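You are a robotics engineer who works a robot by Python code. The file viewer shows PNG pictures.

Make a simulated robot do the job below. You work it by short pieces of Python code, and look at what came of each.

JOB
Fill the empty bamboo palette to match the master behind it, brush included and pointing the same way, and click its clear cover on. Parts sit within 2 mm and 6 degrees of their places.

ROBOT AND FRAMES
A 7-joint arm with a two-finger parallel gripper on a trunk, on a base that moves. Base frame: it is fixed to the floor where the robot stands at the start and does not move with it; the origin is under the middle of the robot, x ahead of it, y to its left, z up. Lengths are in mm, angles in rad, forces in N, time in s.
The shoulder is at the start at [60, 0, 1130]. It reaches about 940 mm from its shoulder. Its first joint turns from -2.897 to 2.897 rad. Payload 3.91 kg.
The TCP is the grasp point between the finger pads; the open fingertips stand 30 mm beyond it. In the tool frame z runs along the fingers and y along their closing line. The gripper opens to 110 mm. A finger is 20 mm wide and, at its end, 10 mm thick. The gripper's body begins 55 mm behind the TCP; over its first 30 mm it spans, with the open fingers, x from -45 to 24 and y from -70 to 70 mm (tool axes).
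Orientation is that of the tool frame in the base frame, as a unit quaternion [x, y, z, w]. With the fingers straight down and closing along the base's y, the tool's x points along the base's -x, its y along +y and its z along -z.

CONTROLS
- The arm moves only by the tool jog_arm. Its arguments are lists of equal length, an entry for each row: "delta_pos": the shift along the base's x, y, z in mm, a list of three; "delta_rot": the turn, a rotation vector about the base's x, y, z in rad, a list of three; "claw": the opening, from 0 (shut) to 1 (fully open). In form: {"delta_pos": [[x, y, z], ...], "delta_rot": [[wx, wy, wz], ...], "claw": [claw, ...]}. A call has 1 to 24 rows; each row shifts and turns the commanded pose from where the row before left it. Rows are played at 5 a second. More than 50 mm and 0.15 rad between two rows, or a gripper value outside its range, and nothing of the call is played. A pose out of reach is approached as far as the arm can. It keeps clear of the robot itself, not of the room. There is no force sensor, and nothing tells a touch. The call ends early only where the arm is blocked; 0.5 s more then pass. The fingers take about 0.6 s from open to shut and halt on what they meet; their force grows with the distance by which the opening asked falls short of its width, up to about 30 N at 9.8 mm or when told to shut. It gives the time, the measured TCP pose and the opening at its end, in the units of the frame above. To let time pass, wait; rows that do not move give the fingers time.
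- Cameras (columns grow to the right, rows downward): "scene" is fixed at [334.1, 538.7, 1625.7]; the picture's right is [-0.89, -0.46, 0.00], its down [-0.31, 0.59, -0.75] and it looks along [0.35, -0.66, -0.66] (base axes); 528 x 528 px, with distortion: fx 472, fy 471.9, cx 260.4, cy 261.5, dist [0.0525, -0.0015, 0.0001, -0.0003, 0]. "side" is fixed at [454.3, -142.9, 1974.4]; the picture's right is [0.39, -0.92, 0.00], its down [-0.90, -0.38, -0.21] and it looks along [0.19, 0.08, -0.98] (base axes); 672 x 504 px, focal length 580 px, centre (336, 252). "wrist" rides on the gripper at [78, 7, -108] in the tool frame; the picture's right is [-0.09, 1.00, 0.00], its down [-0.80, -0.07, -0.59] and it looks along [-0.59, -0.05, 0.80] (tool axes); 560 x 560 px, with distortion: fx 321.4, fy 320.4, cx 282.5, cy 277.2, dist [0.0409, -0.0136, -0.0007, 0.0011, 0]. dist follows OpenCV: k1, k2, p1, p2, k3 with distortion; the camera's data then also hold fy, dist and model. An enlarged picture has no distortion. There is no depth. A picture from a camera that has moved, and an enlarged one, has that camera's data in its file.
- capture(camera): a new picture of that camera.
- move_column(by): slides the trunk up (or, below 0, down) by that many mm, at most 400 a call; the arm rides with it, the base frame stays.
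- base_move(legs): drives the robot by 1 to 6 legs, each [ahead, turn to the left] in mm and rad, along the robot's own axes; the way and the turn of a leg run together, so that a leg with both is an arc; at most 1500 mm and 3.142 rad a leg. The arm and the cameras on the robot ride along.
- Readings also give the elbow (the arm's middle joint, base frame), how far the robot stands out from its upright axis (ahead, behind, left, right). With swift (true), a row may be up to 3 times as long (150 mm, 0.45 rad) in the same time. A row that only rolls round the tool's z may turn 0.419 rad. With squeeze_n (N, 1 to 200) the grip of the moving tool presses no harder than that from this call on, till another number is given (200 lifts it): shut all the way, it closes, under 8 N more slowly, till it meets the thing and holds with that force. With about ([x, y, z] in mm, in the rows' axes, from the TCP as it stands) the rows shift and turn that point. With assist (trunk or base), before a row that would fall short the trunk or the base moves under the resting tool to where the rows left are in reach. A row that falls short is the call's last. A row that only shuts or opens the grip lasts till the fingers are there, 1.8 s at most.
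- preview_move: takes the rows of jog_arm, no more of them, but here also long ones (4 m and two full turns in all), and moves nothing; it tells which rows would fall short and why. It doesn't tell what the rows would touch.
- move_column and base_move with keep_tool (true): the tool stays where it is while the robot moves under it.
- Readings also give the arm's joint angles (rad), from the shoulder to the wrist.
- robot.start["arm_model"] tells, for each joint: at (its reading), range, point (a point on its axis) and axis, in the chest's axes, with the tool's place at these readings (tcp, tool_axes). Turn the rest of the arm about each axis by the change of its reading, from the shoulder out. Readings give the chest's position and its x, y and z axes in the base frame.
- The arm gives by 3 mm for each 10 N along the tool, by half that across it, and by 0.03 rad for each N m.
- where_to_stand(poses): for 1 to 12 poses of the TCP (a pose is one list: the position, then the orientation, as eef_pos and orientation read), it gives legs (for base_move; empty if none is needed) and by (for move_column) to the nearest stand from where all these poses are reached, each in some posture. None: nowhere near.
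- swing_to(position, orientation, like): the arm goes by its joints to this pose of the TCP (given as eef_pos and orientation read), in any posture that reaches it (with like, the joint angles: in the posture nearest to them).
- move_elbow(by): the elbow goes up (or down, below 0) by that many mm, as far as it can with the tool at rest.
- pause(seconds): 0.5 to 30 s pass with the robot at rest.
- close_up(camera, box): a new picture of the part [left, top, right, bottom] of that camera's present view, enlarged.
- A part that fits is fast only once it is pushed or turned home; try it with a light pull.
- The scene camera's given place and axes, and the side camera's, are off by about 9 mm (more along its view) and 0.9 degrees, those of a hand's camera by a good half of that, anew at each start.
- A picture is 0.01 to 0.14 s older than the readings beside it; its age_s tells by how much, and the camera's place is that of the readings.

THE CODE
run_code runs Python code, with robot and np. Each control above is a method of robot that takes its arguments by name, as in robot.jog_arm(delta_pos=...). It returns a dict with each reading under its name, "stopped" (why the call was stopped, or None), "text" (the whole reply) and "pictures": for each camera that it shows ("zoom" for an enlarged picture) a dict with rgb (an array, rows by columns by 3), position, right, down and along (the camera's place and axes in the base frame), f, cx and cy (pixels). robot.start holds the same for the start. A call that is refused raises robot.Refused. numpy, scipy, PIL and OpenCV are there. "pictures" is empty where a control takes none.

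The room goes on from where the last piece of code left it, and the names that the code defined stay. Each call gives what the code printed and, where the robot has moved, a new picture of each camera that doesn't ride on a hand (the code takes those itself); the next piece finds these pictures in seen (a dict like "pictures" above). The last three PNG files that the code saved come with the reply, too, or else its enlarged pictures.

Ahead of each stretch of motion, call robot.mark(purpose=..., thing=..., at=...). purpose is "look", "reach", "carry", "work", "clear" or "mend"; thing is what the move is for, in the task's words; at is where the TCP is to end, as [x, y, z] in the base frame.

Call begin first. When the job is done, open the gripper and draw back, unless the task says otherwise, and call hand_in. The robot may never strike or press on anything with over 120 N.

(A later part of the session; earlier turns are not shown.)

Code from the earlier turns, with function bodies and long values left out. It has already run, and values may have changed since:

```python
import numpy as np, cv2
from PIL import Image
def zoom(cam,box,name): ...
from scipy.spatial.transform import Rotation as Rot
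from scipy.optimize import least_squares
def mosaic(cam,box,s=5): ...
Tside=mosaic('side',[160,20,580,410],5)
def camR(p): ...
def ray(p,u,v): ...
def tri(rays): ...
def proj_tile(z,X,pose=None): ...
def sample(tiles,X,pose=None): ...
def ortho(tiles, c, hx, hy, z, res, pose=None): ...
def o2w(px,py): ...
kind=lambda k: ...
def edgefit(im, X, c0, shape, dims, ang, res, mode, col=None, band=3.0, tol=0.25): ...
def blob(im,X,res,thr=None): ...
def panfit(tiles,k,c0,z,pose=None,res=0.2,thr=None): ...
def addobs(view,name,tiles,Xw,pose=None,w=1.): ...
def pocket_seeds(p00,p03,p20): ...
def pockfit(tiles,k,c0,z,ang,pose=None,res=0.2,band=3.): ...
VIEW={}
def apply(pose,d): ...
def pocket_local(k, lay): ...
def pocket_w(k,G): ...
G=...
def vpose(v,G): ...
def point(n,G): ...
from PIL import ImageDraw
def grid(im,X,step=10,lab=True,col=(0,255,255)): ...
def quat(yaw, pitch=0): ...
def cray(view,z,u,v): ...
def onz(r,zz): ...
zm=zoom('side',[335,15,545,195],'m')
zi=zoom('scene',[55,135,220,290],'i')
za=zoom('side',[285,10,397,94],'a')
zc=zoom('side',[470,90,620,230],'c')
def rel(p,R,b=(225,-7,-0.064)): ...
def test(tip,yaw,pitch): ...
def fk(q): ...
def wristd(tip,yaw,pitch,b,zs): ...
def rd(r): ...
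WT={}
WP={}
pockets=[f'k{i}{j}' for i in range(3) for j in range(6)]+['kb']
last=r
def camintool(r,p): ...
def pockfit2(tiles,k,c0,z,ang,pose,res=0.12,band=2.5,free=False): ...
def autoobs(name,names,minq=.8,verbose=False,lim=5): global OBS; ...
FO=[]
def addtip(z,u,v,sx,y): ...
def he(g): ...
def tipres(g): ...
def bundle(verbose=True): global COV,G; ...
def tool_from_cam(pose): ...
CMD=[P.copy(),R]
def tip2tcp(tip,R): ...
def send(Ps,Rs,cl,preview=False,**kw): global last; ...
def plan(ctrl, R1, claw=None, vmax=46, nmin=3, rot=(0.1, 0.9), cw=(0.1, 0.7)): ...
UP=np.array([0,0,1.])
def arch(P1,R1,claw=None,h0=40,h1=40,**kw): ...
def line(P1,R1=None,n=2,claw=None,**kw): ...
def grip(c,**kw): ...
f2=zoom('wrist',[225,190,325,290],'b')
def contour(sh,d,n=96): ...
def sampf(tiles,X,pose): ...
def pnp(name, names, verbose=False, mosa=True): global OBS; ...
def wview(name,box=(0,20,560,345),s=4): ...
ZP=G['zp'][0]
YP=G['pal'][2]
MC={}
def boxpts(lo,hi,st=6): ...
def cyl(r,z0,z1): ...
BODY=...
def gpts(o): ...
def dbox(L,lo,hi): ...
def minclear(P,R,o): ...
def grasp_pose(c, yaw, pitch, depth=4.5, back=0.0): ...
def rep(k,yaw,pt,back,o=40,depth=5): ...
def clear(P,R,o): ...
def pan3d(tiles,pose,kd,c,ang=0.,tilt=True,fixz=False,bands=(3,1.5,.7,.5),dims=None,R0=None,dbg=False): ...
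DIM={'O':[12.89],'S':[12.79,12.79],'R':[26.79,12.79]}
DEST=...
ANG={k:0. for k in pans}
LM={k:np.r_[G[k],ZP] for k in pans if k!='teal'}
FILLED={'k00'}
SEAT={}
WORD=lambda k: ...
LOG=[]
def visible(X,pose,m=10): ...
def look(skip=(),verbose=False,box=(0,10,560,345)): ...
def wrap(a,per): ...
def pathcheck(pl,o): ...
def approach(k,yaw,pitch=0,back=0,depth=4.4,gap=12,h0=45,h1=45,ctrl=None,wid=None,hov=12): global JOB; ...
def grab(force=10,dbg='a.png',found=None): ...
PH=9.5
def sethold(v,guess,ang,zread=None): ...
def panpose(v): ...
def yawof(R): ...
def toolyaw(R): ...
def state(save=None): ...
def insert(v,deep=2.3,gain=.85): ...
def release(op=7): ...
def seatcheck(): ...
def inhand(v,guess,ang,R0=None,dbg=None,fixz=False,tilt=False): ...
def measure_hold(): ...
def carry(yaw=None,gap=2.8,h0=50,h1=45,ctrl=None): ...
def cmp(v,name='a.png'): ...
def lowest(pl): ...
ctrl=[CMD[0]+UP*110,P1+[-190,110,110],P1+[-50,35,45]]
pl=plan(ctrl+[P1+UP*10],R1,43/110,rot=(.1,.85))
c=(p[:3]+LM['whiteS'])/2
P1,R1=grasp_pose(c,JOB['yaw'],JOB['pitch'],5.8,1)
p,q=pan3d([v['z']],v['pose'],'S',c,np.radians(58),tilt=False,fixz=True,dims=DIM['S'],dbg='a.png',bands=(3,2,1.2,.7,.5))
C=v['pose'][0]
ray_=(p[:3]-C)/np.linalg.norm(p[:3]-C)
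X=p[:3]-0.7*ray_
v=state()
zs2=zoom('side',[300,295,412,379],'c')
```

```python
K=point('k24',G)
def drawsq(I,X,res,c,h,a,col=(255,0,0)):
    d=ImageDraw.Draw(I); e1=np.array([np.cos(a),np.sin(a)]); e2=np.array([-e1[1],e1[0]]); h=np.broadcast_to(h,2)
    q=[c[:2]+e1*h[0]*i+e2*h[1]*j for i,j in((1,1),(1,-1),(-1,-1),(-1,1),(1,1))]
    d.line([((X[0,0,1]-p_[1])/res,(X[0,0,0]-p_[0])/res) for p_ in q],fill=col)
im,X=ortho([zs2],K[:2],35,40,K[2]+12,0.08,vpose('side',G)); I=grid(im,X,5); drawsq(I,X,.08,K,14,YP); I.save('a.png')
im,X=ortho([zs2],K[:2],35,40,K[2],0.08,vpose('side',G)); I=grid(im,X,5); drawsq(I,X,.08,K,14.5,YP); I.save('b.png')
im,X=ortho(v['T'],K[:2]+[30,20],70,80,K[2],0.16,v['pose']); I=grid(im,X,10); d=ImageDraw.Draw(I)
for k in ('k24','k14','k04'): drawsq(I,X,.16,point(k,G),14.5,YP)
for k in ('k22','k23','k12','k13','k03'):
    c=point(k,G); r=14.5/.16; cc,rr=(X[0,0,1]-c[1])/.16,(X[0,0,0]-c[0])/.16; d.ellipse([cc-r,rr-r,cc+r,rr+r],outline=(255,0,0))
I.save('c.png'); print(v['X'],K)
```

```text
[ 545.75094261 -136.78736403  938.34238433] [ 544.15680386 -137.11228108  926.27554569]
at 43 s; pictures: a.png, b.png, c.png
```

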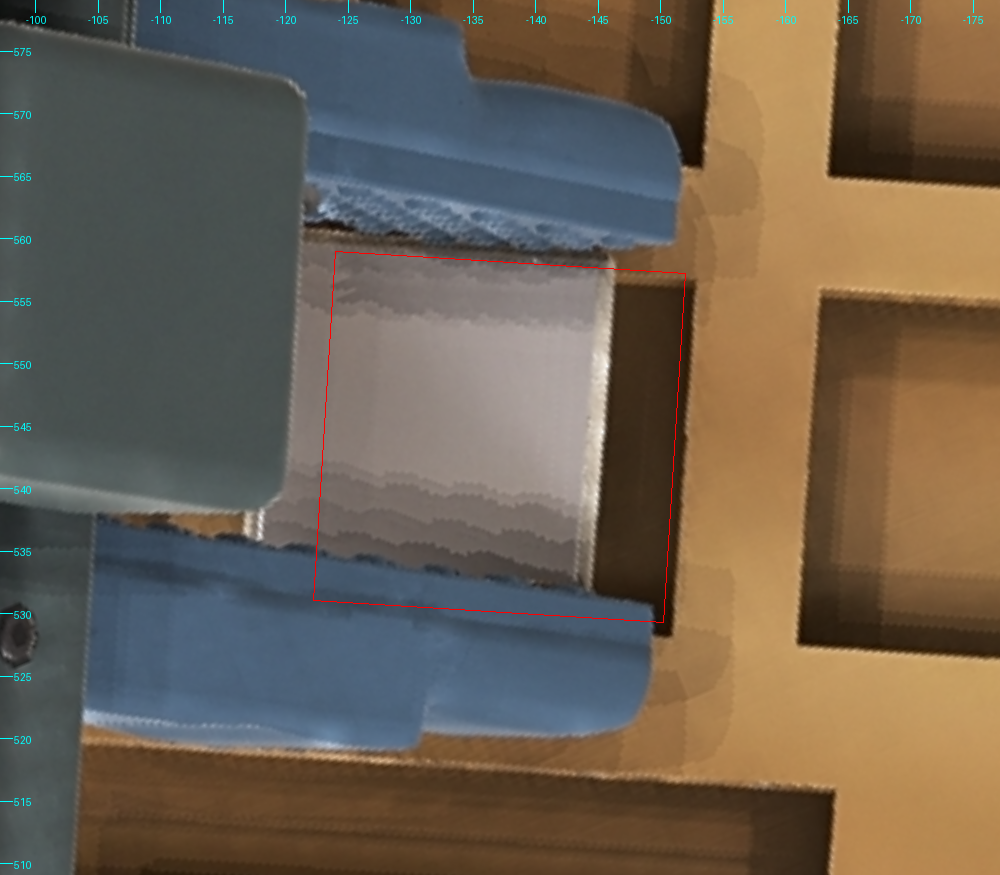

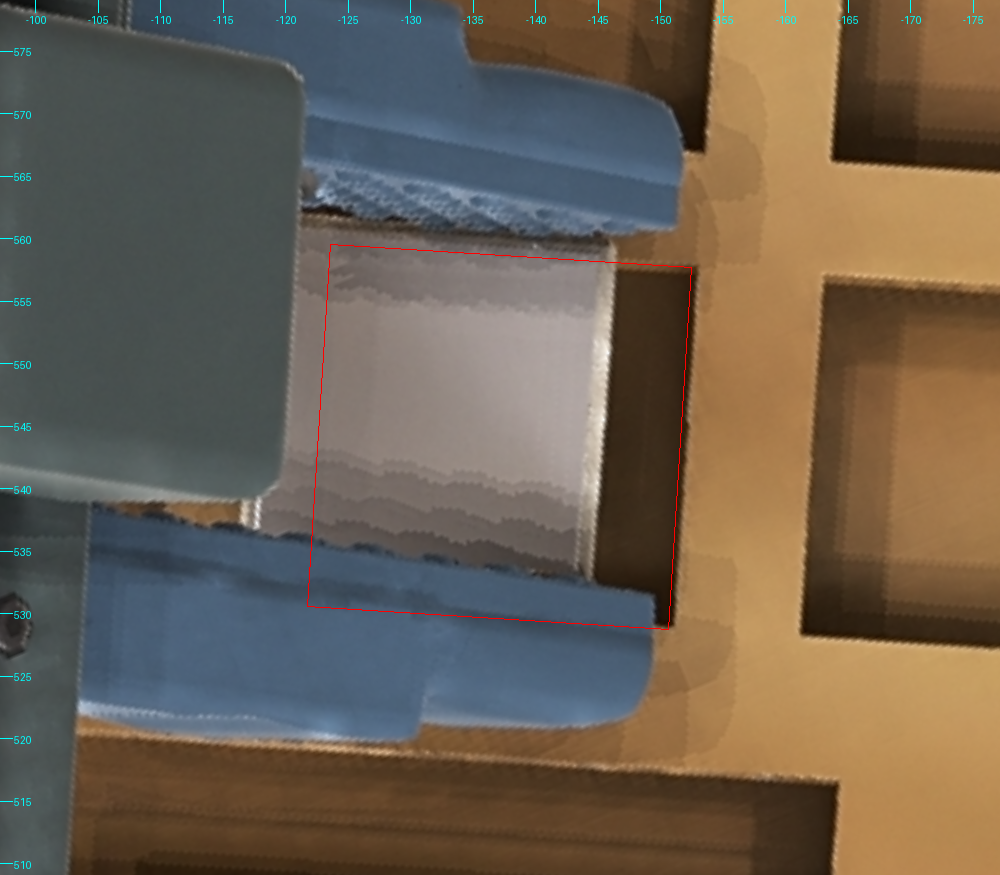

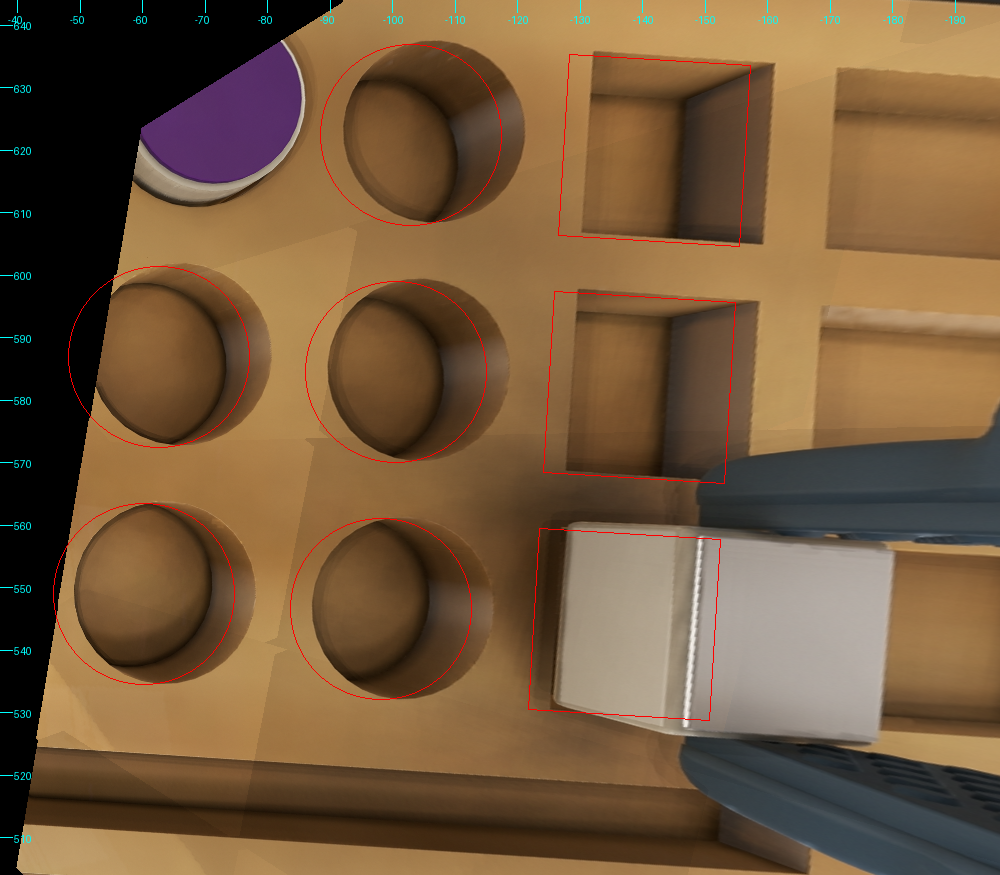

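```python
def look(skip=(),verbose=False,box=(0,10,560,345),d0=None):
    T=None
    for i in range(4):
        r=robot.capture(camera='wrist'); T=mosaic('wrist',list(box),4)
        zc_=robot.close_up(camera='wrist',box=[200,160,345,305])['pictures']['zoom']
        if np.abs(np.array(r['pictures']['wrist']['position'])-zc_['position']).max()<0.01: break
    base=apply((np.array(zc_['position'],float),camR(zc_)),G['he']); d=np.zeros(6); used=[]
    if d0 is not None: d[:3]=base[1]@np.array(d0,float)
    for it in range(3):
        pose=apply(base,d); PT=[];xy=[];w=[];used=[]
        for k in pockets:
            if k in FILLED or k in skip: continue
            Xp=point(k,G)
            if not visible(Xp,pose): continue
            c,q,m,dr=pockfit2(T,k,Xp[:2],Xp[2],YP-np.pi/2,pose,band=(4.2,2.0,1.3)[it])
            if q>.8 and m>=(40,55,55)[it] and np.linalg.norm(c-Xp[:2])<(6,2.5,1.5)[it]:
                qq=pose[1]@(np.r_[c,Xp[2]]-pose[0]); PT.append(Xp); xy.append(qq[:2]/qq[2]); w.append(.3 if k=='kb' else .06); used.append(k)
        for k,Xp in LM.items():
            if k in skip or not visible(Xp,pose) or k.startswith('white'): continue
            p,q=pan3d(T,pose,kind(k),Xp,ANG[k],tilt=False,fixz=True,dims=DIM[kind(k)],bands=((4,2,1,.7),(2.5,1.2,.7),(1.5,.7))[it])
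            if q>.6 and abs(p[6])<.25 and np.linalg.norm(p[:3]-Xp)<(6,3,2)[it]:
                qq=pose[1]@(p[:3]-pose[0]); PT.append(Xp); xy.append(qq[:2]/qq[2]); w.append(.12 if k in SEAT else .25); used.append(k)
        if not PT: break
        PT=np.array(PT);xy=np.array(xy);w=np.array(w)
        def res(d):
            C,R=apply(base,d); q=(PT-C)@R.T; e=(q[:,:2]/q[:,2:]-xy)*q[:,2:]/(w[:,None]*(4,1,1)[it])
            return np.r_[(e/np.sqrt(np.sqrt(1+(e*e).sum(1,keepdims=True)/4))).ravel(),d/np.r_[[1.2]*3,[.002]*3]]
        s=least_squares(res,d,x_scale='jac'); d=s.x
    pose=apply(base,d); P,R=tool_from_cam(pose)
    rms=np.sqrt(np.mean(s.fun[:-6]**2)) if used else -1
    print('  look n',len(used),'chi',round(rms,2),'d',(base[1].T@d[:3]).round(2),'tool-cmd',(P-CMD[0]).round(2),(R*CMD[1].inv()).as_rotvec().round(4),used if verbose else '')
    LOG.append((last['clock'],CMD[0].copy(),P-CMD[0],len(used)))
    return dict(T=T,z=zc_,pose=pose,P=P,R=R,n=len(used),raw=r['pictures']['wrist'])
v=look(skip=['whiteS','k24'],verbose=True,d0=[0,3,0])
X,Rp=panpose(v); print(X-K)
# side camera: offset of the pockets from the model
offs=[]
for k in ('k25','k15','k05','k04'):
    Xp=point(k,G); c,q,m,dr=pockfit2([zs2],k,Xp[:2],Xp[2],YP-np.pi/2,vpose('side',G),res=0.15); print(k,(c-Xp[:2]).round(2),q,m)
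    c0,q,m,dr=pockfit2(Tside,k,Xp[:2],Xp[2],YP-np.pi/2,vpose('side',G),res=0.15); print('   at start',(c0-Xp[:2]).round(2),q,m)
zw=zoom('wrist',[225,180,315,270],'b')
im,Xg=ortho([zw],X[:2],25,30,X[2],0.06,v['pose']); I=grid(im,Xg,5); drawsq(I,Xg,.06,X,12.8,YP); I.save('a.png')
```

```text
look n 8 chi 0.27 d [ 0.01  2.87 -0.63] tool-cmd [-0.24  1.98 -1.23] [ 0.0011 -0.0025  0.0016] ['k03', 'k04', 'k05', 'k12', 'k13', 'k14', 'k22', 'k23']
[ 1.33943929  3.20300451 11.75143024]
k25 [ 0.16 -0.52] 1.0 60
   at start [ 0.07 -0.1 ] 1.0 60
k15 [ 0.17 -0.63] 1.0 60
   at start [ 0.12 -0.12] 1.0 60
k05 [ 0.14 -0.72] 1.0 60
   at start [ 0.09 -0.14] 1.0 60
k04 [ 0.28 -0.56] 1.0 56
   at start [0.13 0.09] 1.0 60
at 43 s; pictures: b.png, a.png
```

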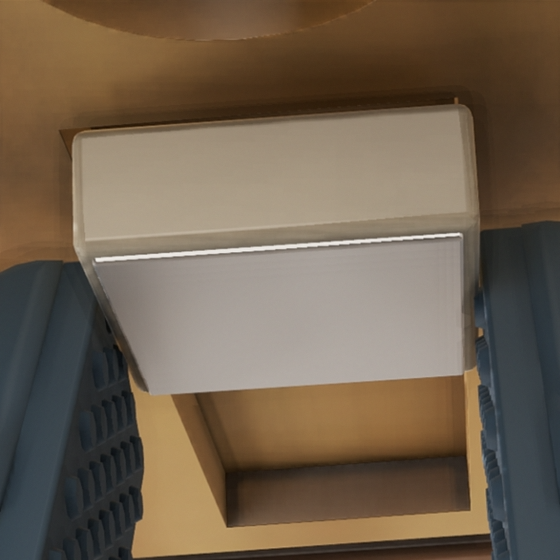

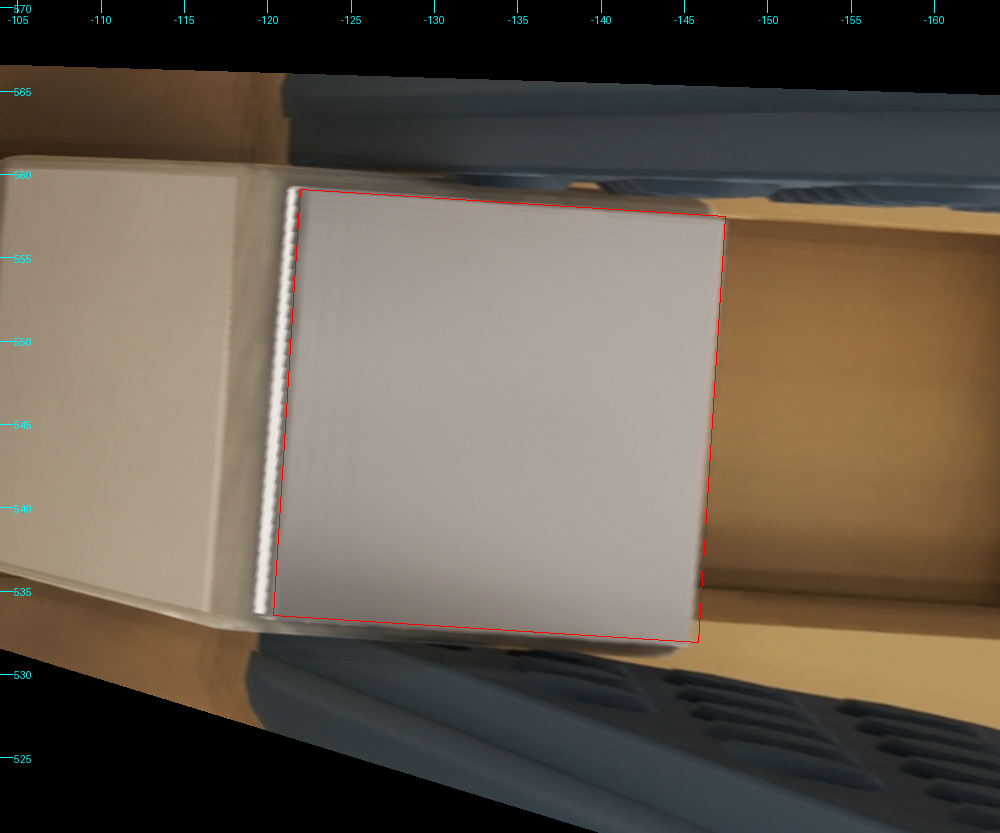

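```python
def over(z,pose,segs,name,sc=1):
    I=Image.fromarray(z['rgb']).resize((z['rgb'].shape[1]*sc,z['rgb'].shape[0]*sc),Image.BICUBIC); d=ImageDraw.Draw(I)
    for col,pts in segs:
        u,w,_=proj_tile(z,np.array(pts),pose); d.line(list(zip(u*sc,w*sc)),fill=col)
    I.save(name)
def rectpts(c,R,h,z=0): return [c+R.apply([h[0]*i,h[1]*j,z]) for i,j in((1,1),(1,-1),(-1,-1),(-1,1),(1,1))]
def model(v,o=27.3):
    X,Rp=panpose(v); segs=[((255,0,0),rectpts(X,Rp,(12.8,12.8))),((255,128,0),rectpts(X,Rp,(14,14),-9.3))]
    for s in(1,-1): segs.append(((0,255,0),[v['P']+v['R'].apply([x,s*o/2,z]) for x,z in((9.6,0),(9.6,30),(-9.6,30),(-9.6,0))]))
    for k in('k24','k14','k25'): segs.append(((0,255,255),rectpts(point(k,G),Rot.from_euler('z',YP),(14.5,28.5 if k[2]=='5' else 14.5))))
    return segs
robot.capture(camera='side')
zs3=zoom('side',[300,295,412,379],'t'); over(zs3,vpose('side',G),model(v),'a.png',2)
over(zw,v['pose'],model(v),'b.png',2)
zc3=zoom('scene',[255,255,343,343],'t'); over(zc3,vpose('scene',G),model(v),'c.png',2)
print(zs3['age_s'],zw['age_s'],zw['position'],v['pose'][0])
```

```text
0.101 0.026 [ 560.8    2.9 1000.4] [565.09772336   6.0066294  999.72458027]
at 43 s; pictures: b.png, t.png, c.png
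```

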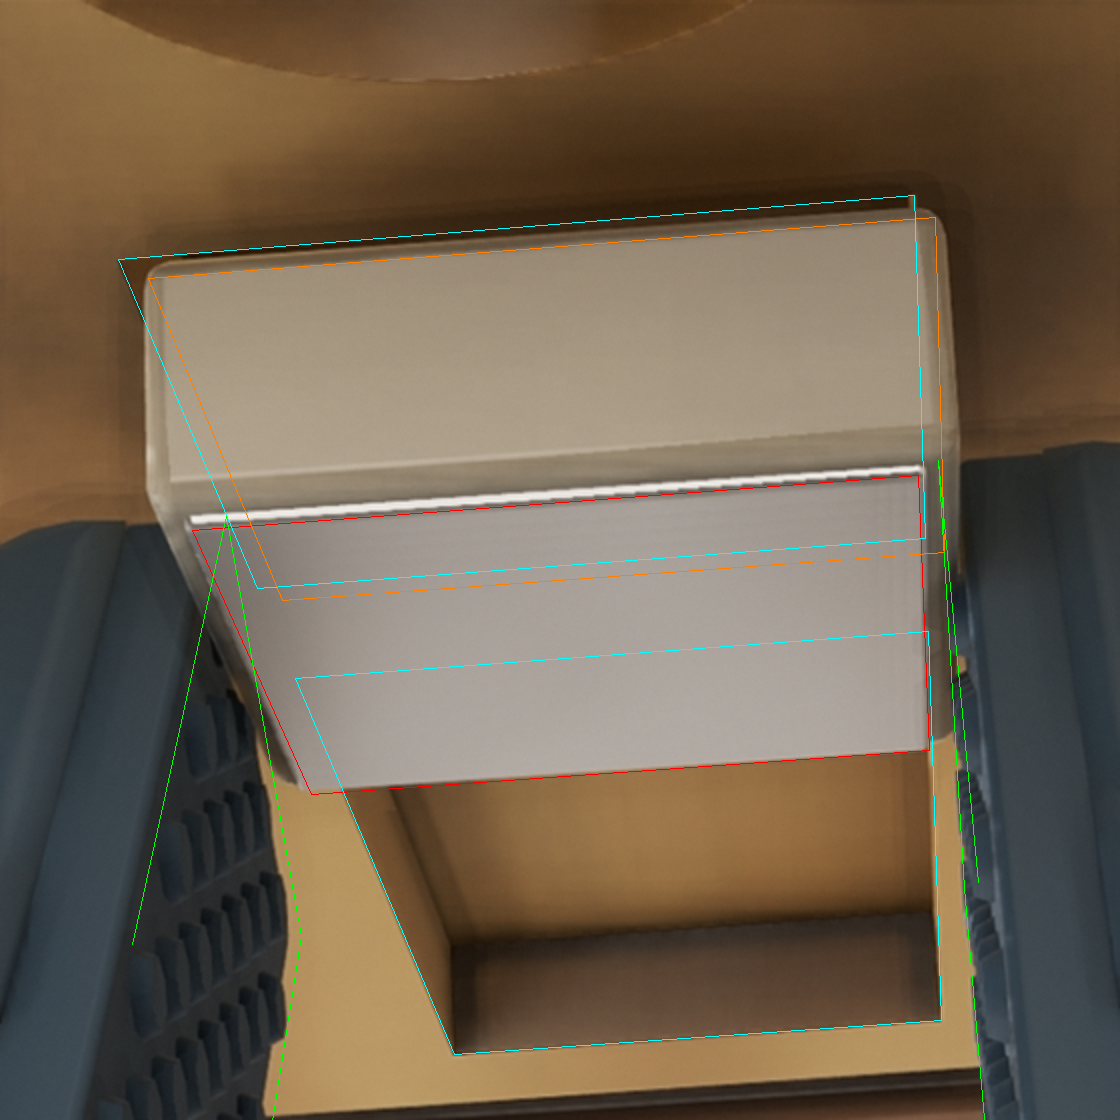

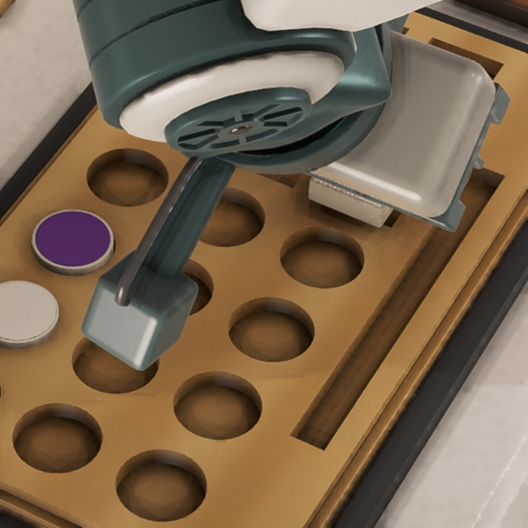

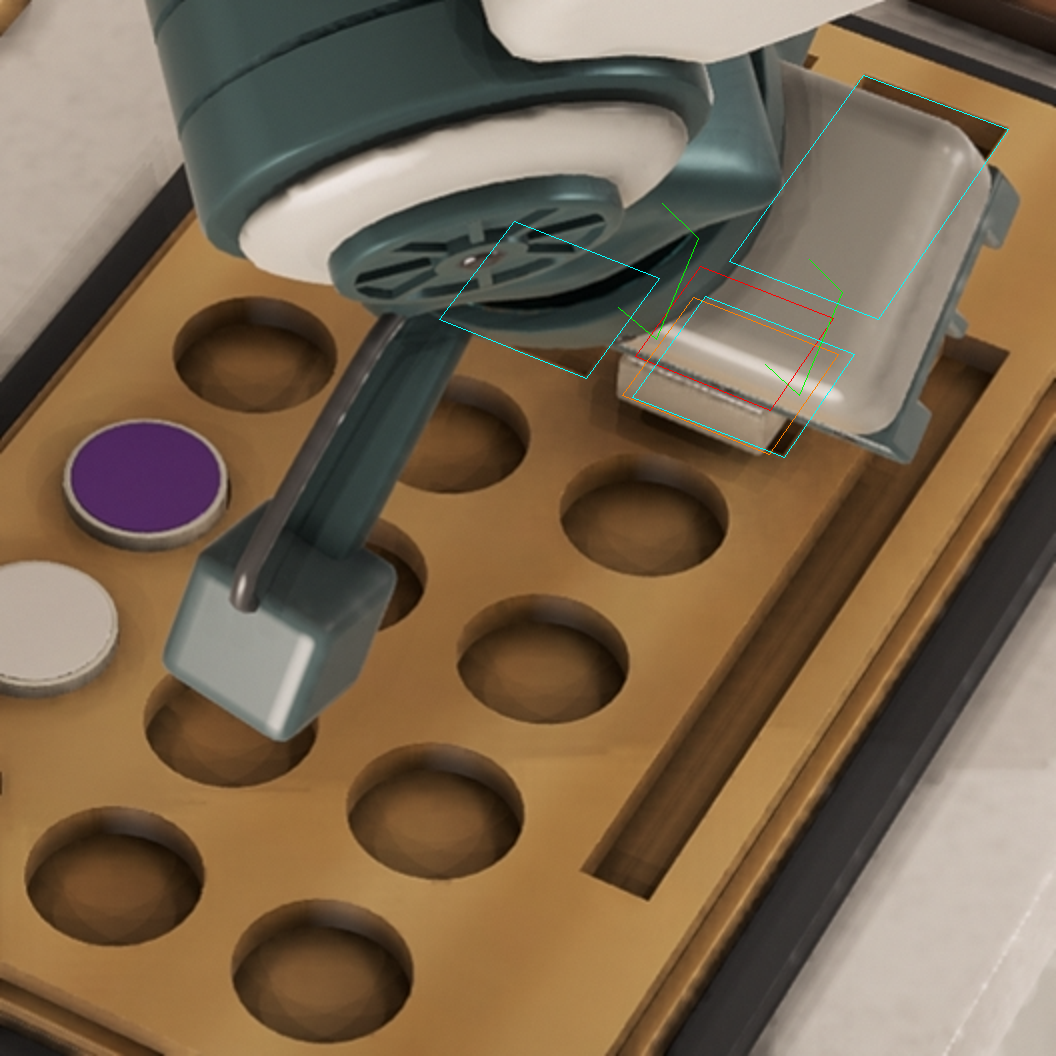

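```python
over(zs3,vpose('side',G),model(v),'a.png',2)
```

```text
at 43 s; pictures: a.png
```

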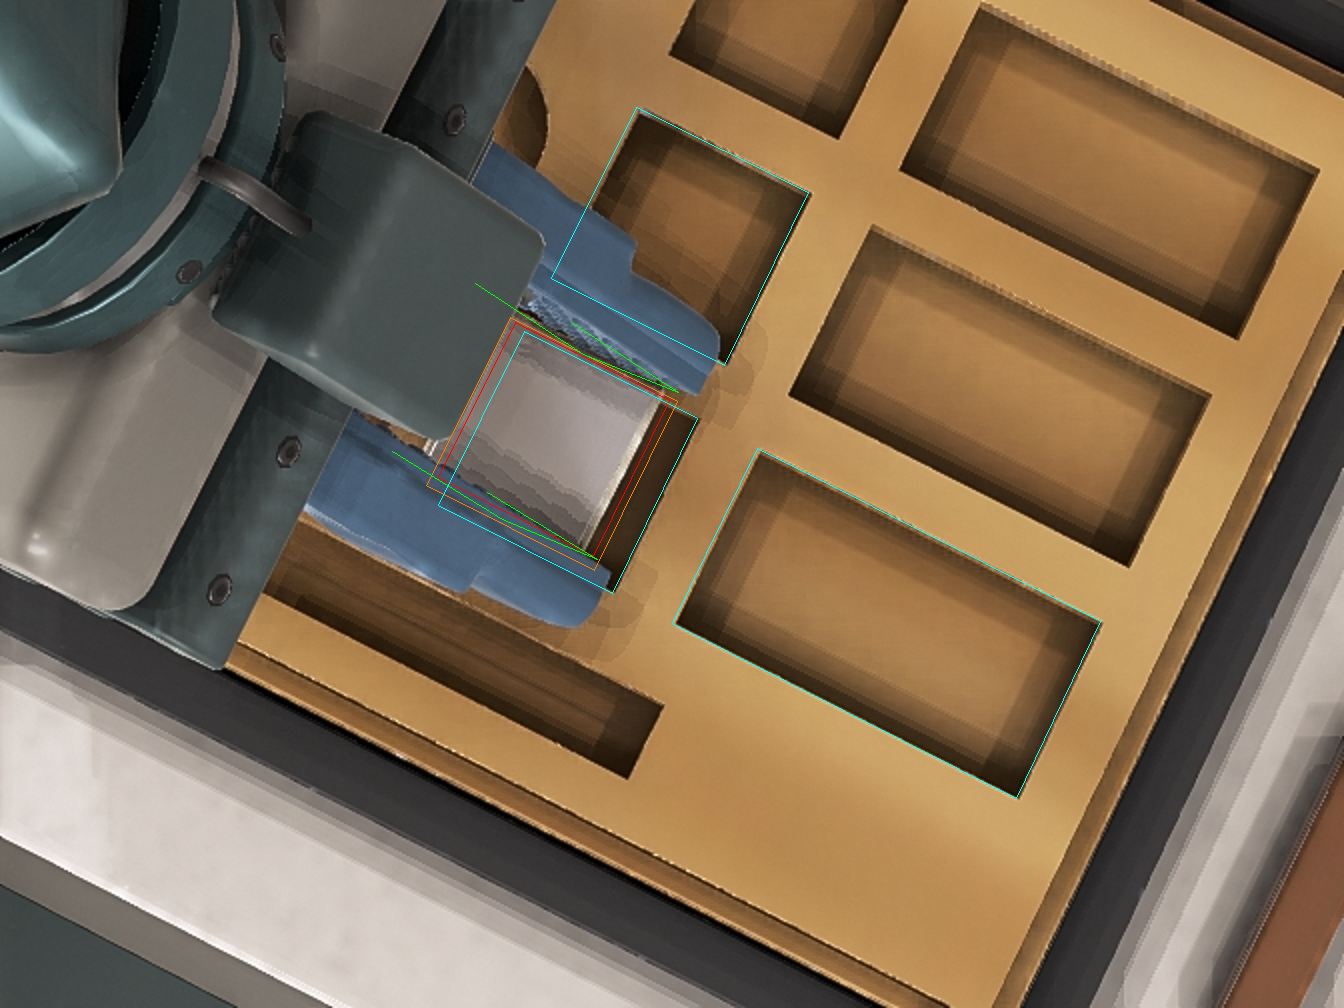

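```python
addtip(f2,98,178,1,-13.6);addtip(f2,430,151,1,13.6)
G['po']=np.array([0.5]); G['ft']=np.array([30.])
def tipres(g):
    C,R=he(g); out=[]
    for xy,sx,y in FO:
        q=R@(np.array([sx*g['fw'][0],y+np.sign(y)*g['po'][0],g['ft'][0]])-C); out+=list((q[:2]/q[2]-xy)*q[2]/0.15)
    return np.r_[out,(g['fw'][0]-10)/0.7,(g['po'][0]-.5)/1,(g['ft'][0]-30)/.3]
EXTRA=[tipres,lambda g:(g['lay'][:4]-[38,38,153,206])/0.02]
Gold={k:x.copy() for k,x in G.items()}
WT['wt']=v['T']; VIEW['wt']=(np.array(v['z']['position'],float),camR(v['z'])); WP['wt']={'pictures':{'wrist':v['raw']}}
for k in ['k03','k04','k05','k12','k13','k14','k22','k23']:
    Xp=point(k,G); c,q,m,dr=pockfit2(v['T'],k,Xp[:2],Xp[2],YP-np.pi/2,v['pose'],band=1.3); addobs('wt',k,v['T'],[*c,Xp[2]],v['pose'])
VIEW['wt']=(VIEW['wt'][0]+[-0.08,0.5,0],VIEW['wt'][1])   # the palette has crept by this much
s,sd=bundle(); print(G['po'],G['ft'],tipres(G).round(1)); print(he(G)[0],he(Gold)[0])
```

```text
cost 67.6 n 377
he [ 3.9218 -0.2537 -3.0504  0.0066 -0.0005  0.003 ] +- [0.1791 0.2366 0.3697 0.0009 0.0011 0.0009]
pal [628.6712  10.8735  -0.0618 928.2184] +- [0.2762 0.2575 0.0012 0.4163]
lay [  37.9955   37.9943  152.9999  206.0028  110.0525 -107.5148] +- [0.012  0.0155 0.0184 0.0191 0.3441 0.271 ]
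zp [919.9477] +- [0.4387]
fw [9.6562] +- [0.0621]
w0 [-1.0515  0.2862  0.1059  0.0005  0.0021  0.0014]
w1 [ 0.0923 -0.0925  0.5211 -0.0004  0.0008 -0.0007]
w2 [ 0.5067 -0.34   -0.5562 -0.0001 -0.0001 -0.0019]
w3 [ 0.0198  0.2293  0.0552  0.0004  0.     -0.0002]
w5 [ 0.4047  0.1673  0.714   0.0003 -0.0003  0.0001]
wt [-0.7538  0.4648 -0.1741  0.0009 -0.0007  0.0004]
[0.74917809] [30.04943905] [-0.  -0.4 -0.1 -0.2  0.9  0.3  0.7 -1.8 -0.3 -0.2  0.9  1.7 -1.1  0.  -0.2 -0.3 -0.3  0.5 -0.5  0.2  0.2]
[  79.46038906   11.38617053 -110.6013151 ] [  78.2130769    11.56641636 -108.55813242]
at 43 s; pictures: none, as the robot has not moved
```

```python
ZP=G['zp'][0]; ZK=G['pal'][3]; YP=G['pal'][2]
for k in LM: LM[k]=point(DEST[k],G)+SEAT[k] if k in SEAT else np.r_[G[k],ZP]
LM['teal']=point('k00',G)+[0.3,0.42,2.8]
for n,a,b in (('TL',(162,15),(10,227)),('TR',(604,213),(321,26)),('BL',(57,313),(228,486)),('BR',(443,493),(488,256))):
    MC[n]=tri([cray('side',zm,*a),cray('scene',zi,*b)])[0]
WA=onz(cray('side',za,162,96),ZP-9.5); WB=onz(cray('side',zc,670,304),ZP-9.5)
K=point('k24',G)
v=look(skip=['whiteS','k24'],verbose=True)
def sideoff(z,ks=('k25','k15','k05')):
    return np.mean([pockfit2([z],k,point(k,G)[:2],ZK,YP-np.pi/2,vpose('side',G),res=0.15)[0]-point(k,G)[:2] for k in ks],0)
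so=sideoff(zs3,('k25',)); print('palette offset in side view',so)
im,X=ortho([zs3],K[:2]+so,20,25,K[2]+13,0.05,vpose('side',G)); I=grid(im,X,5); drawsq(I,X,.05,K+np.r_[so,0]+[1.3,6.3,0],14,YP); I.save('a.png')
for z in (11.5,12,12.5,13,13.5):
    p,q=pan3d([zw],v['pose'],'S',K+[1.3,3.2+(z-11.75)*2.4,z],YP,tilt=False,fixz=True,dims=DIM['S'],bands=(1.5,.8,.5),dbg='b.png' if z==13 else None); print(z,(p[:3]-K).round(2),round(p[3]-YP,4),p[6].round(3),q)
```

```text
look n 8 chi 0.25 d [-0.91  0.65  0.44] tool-cmd [-1.21 -0.23 -0.18] [ 0.0012 -0.003   0.0011] ['k03', 'k04', 'k05', 'k12', 'k13', 'k14', 'k22', 'k23']
palette offset in side view [ 0.16467959 -0.51707238]
11.5 [ 1.11  2.29 11.5 ] -0.0051 0.163 0.65625
12 [ 1.26  3.43 12.  ] -0.0046 0.06 0.6458333333333334
12.5 [ 1.41  4.56 12.5 ] -0.0041 -0.044 0.6458333333333334
13 [ 1.31  6.02 13.  ] -0.0083 -0.458 0.6354166666666666
13.5 [ 2.14  7.12 13.5 ] -0.0138 -0.574 0.75
at 43 s; pictures: a.png, b.png
```

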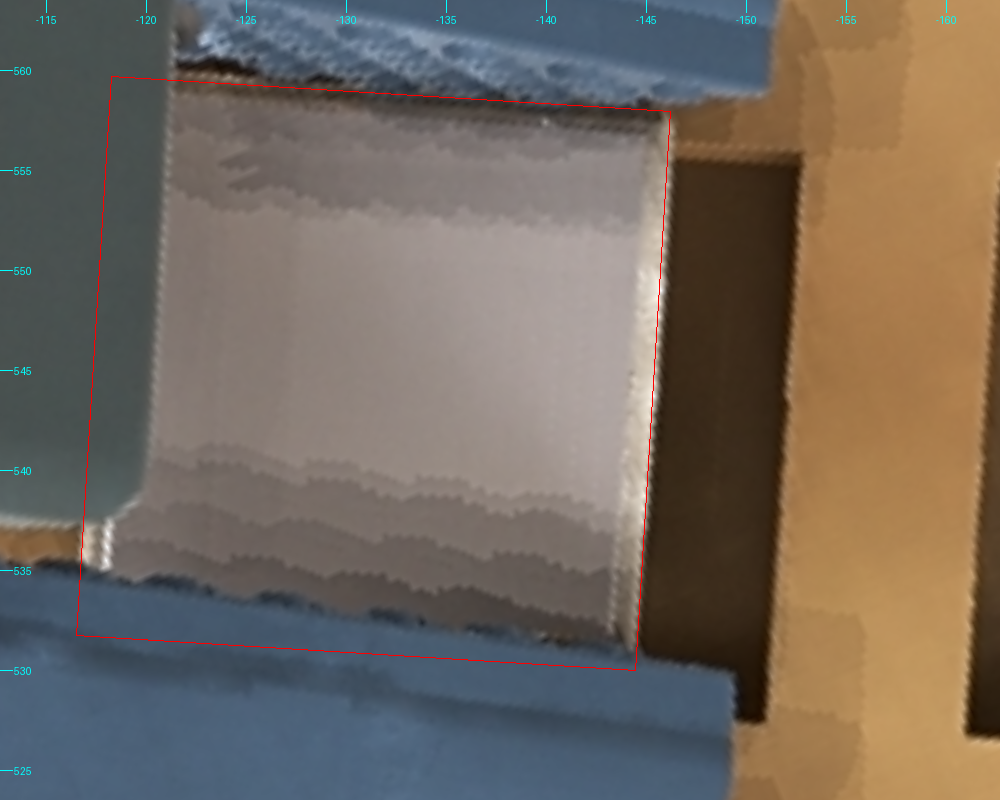

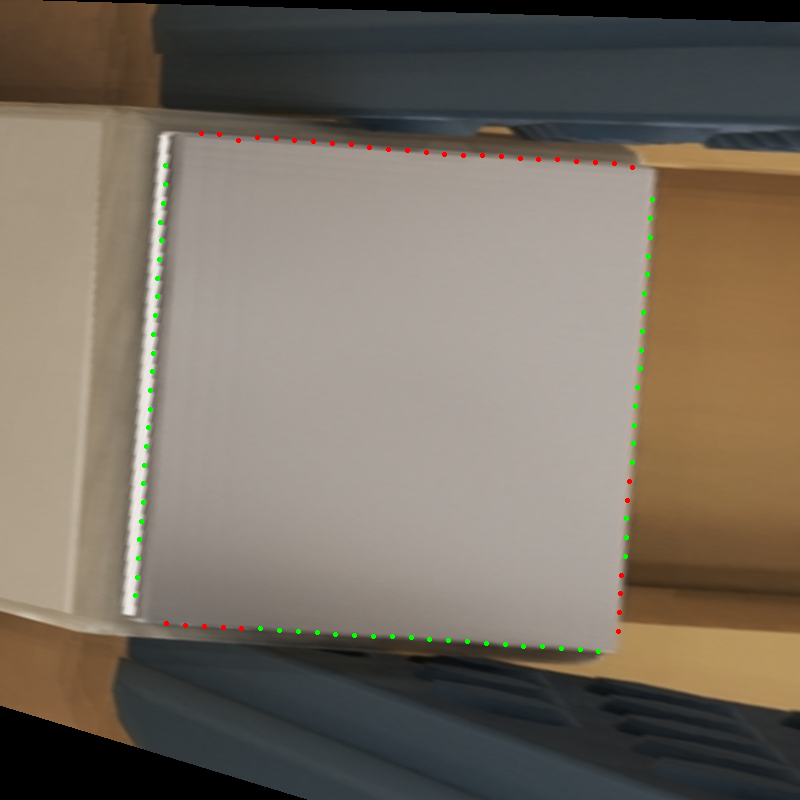

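```python
JOB['hold']=v['R'].inv().apply(K+[1.5,6.3,13.2]-v['P']); print(JOB['hold'])
JOB['a']=YP; JOB['hR']=v['R'].inv()*Rot.from_euler('z',YP-0.003)
send(*line(CMD[0]+[-1.4,-6.3,-1.8],n=2))
def wstate():
    v=look(skip=['whiteS','k24']); X,Rp=panpose(v); print('  bottom-pocket',(X-K-UP*PH).round(2),'yaw',round(yawof(Rp)-YP,4))
    z=zoom('side',[300,295,412,379],'t'); so=sideoff(z,('k25',)); print(so)
    im,Xg=ortho([z],K[:2]+so,20,25,X[2],0.05,vpose('side',G)); I=grid(im,Xg,5); drawsq(I,Xg,.05,K+np.r_[so,0],14,YP); I.save('a.png')
    zoom('wrist',[225,180,315,270],'b'); v.update(X=X,Rp=Rp,d=X-K-UP*PH,da=yawof(Rp)-YP); return v
v=wstate()
```

```text
[ 7.40884756 -0.05227254 21.34803886]
  t 43.4 pos [ 544.  -131.2  961.3] err [-1.1 -1.5  0.1] rot [ 0.004 -0.004  0.001] open 27.3 
  look n 9 chi 0.45 d [ 0.73  1.15 -0.21] tool-cmd [-0.56 -0.12  0.39] [ 0.0018 -0.0035  0.0018] 
  bottom-pocket [0.76 0.12 2.46] yaw -0.0023
[ 0.16399278 -0.52229425]
at 43 s; pictures: scene, side, t.png, a.png, b.png
```

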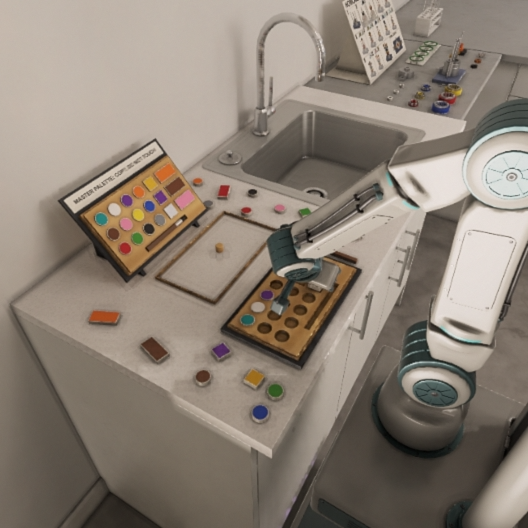

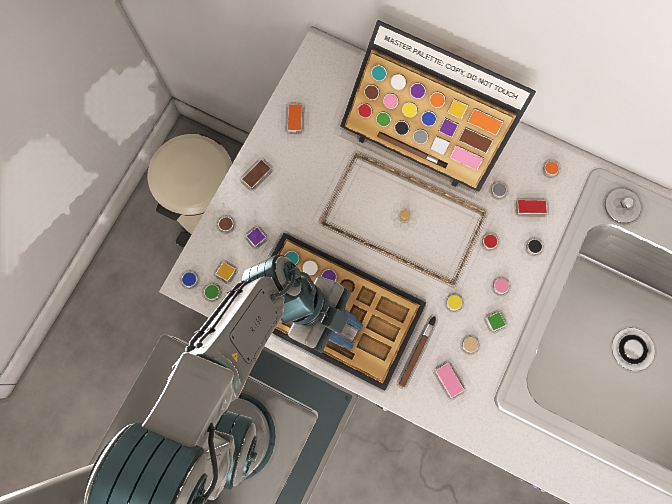

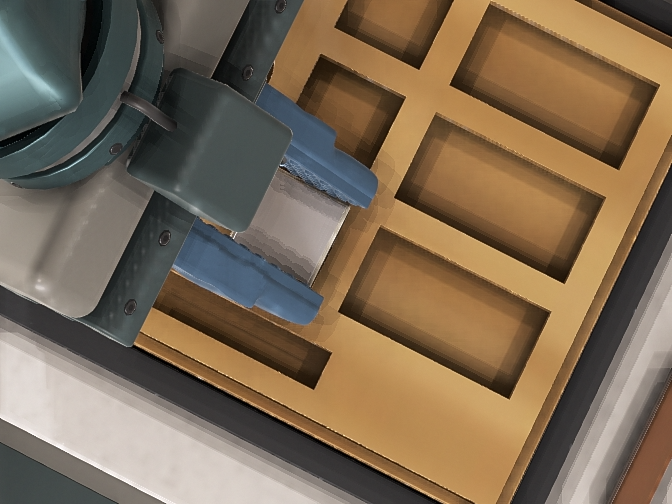

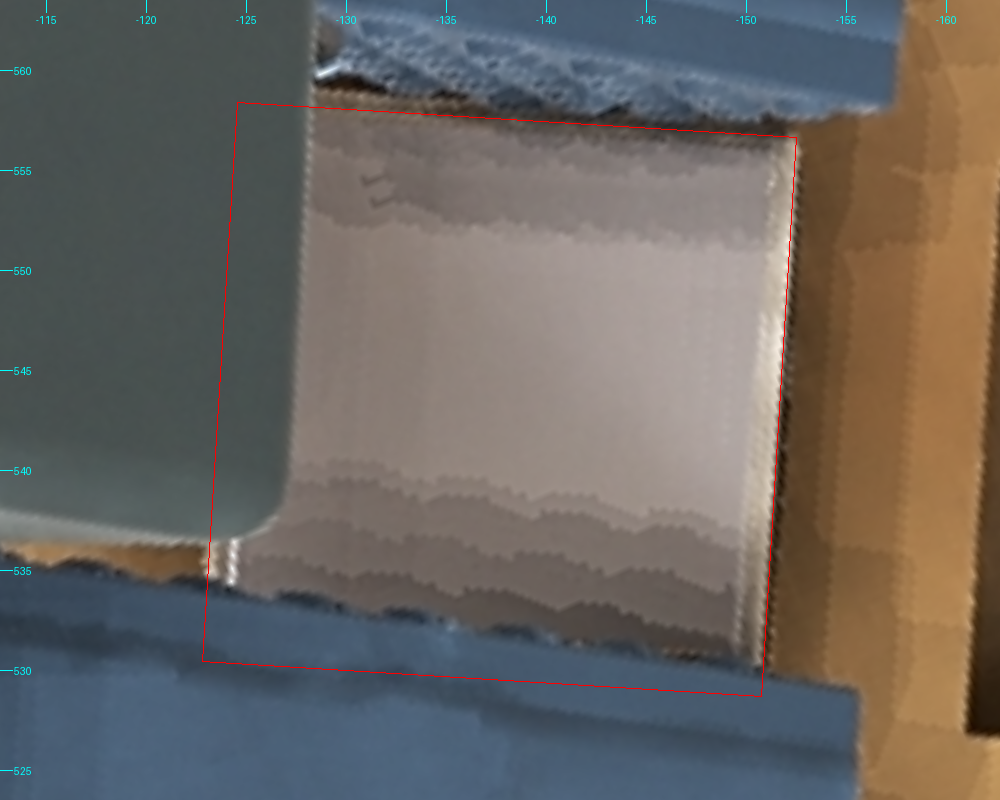

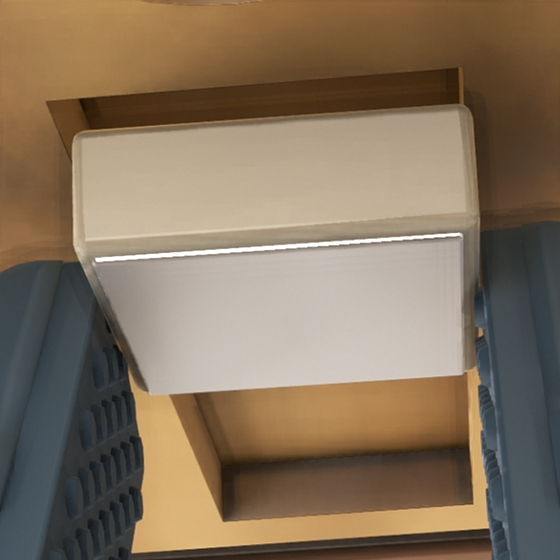

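```python
insert(v,deep=1.5,gain=.95)
v=wstate()
```

```text
t 44.3 pos [ 542.6 -132.2  957.7] err [-1.8 -2.4  0.5] rot [ 0.005 -0.003 -0.003] open 27.3 
  look n 10 chi 0.46 d [0.31 1.08 0.03] tool-cmd [-0.26 -0.19  1.28] [ 0.0009 -0.0031 -0.0032] 
  bottom-pocket [ 0.3  -0.07 -0.6 ] yaw -0.0052
[ 0.46796208 -0.75282232]
at 44 s; pictures: scene, side, t.png, a.png, b.png
```

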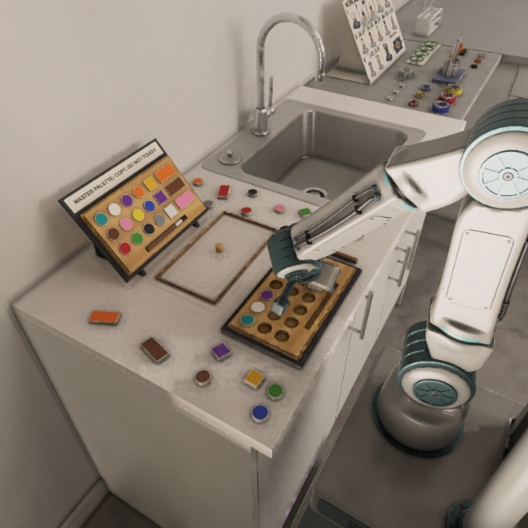

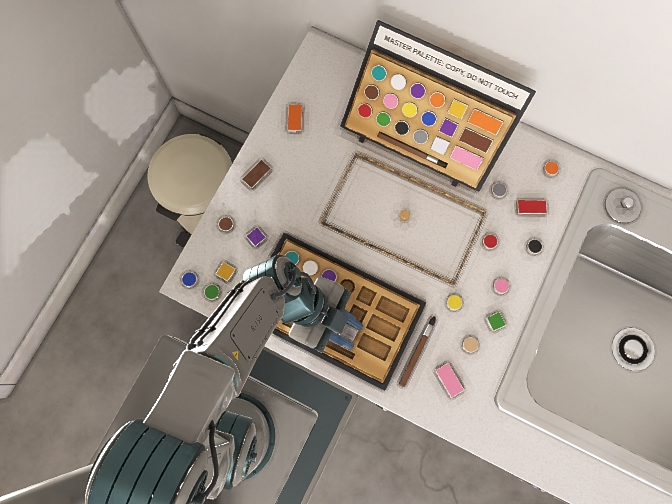

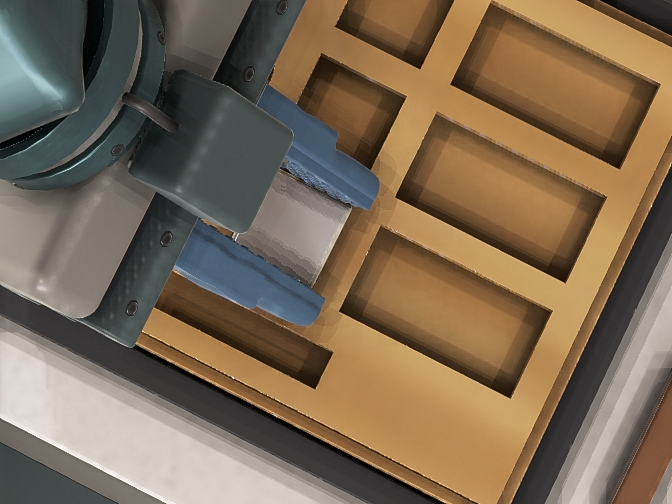

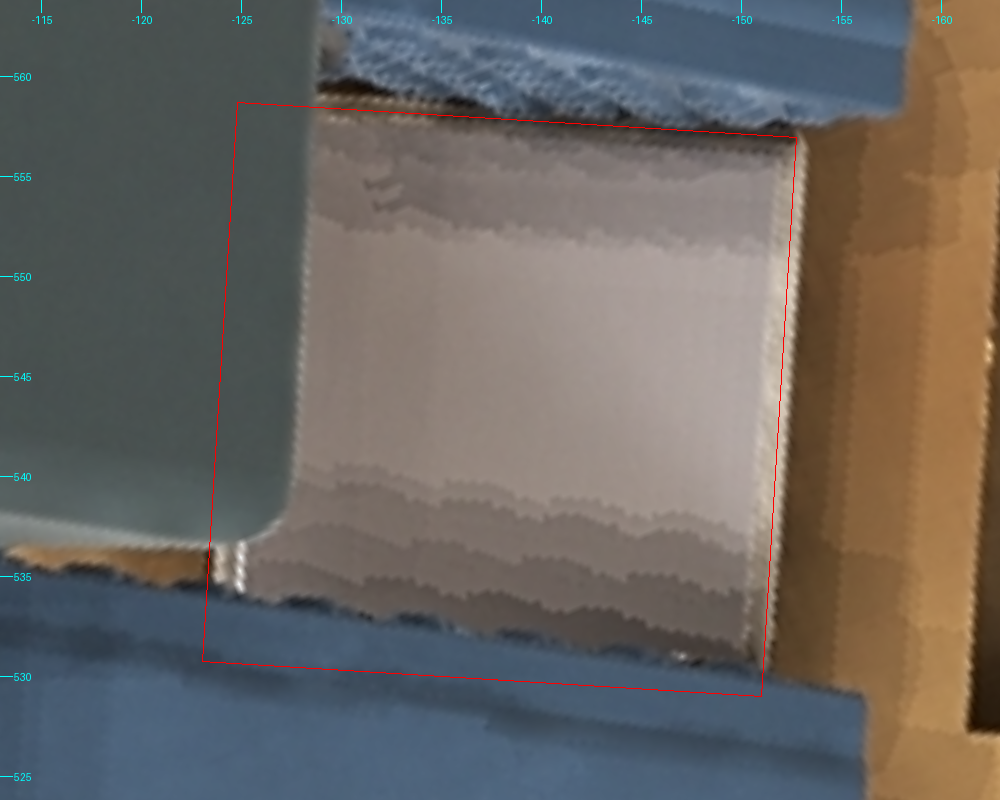

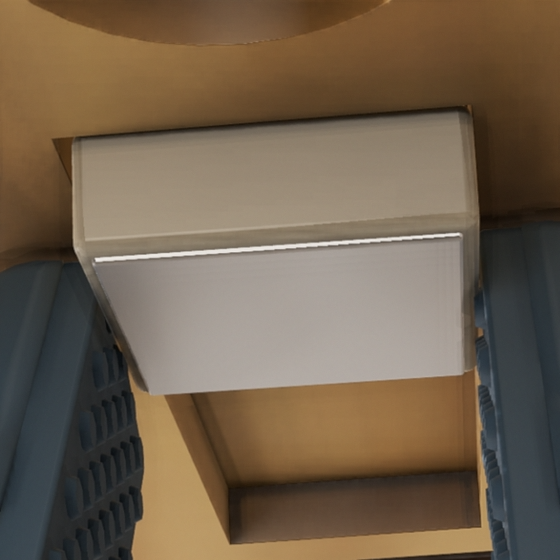

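```python
robot.mark(purpose='clear',thing='white square pan',at=CMD[0].round(1).tolist())
t=CMD[0]+UP*1.0
send([t,t+UP*.5,t+UP*.5],[CMD[1]]*3,[35/110]*3)
v=wstate()
```

```text
t 44.9 pos [ 542.7 -132.   957.7] err [-1.7 -2.2 -1. ] rot [ 0.005 -0.003 -0.003] open 35.5 
  look n 9 chi 0.22 d [0.44 1.17 0.03] tool-cmd [-0.03 -0.01 -0.22] [ 0.001  -0.0026 -0.0023] 
  bottom-pocket [ 0.52  0.11 -0.6 ] yaw -0.0042
[ 0.60754769 -0.85900483]
at 45 s; pictures: scene, side, t.png, a.png, b.png
```

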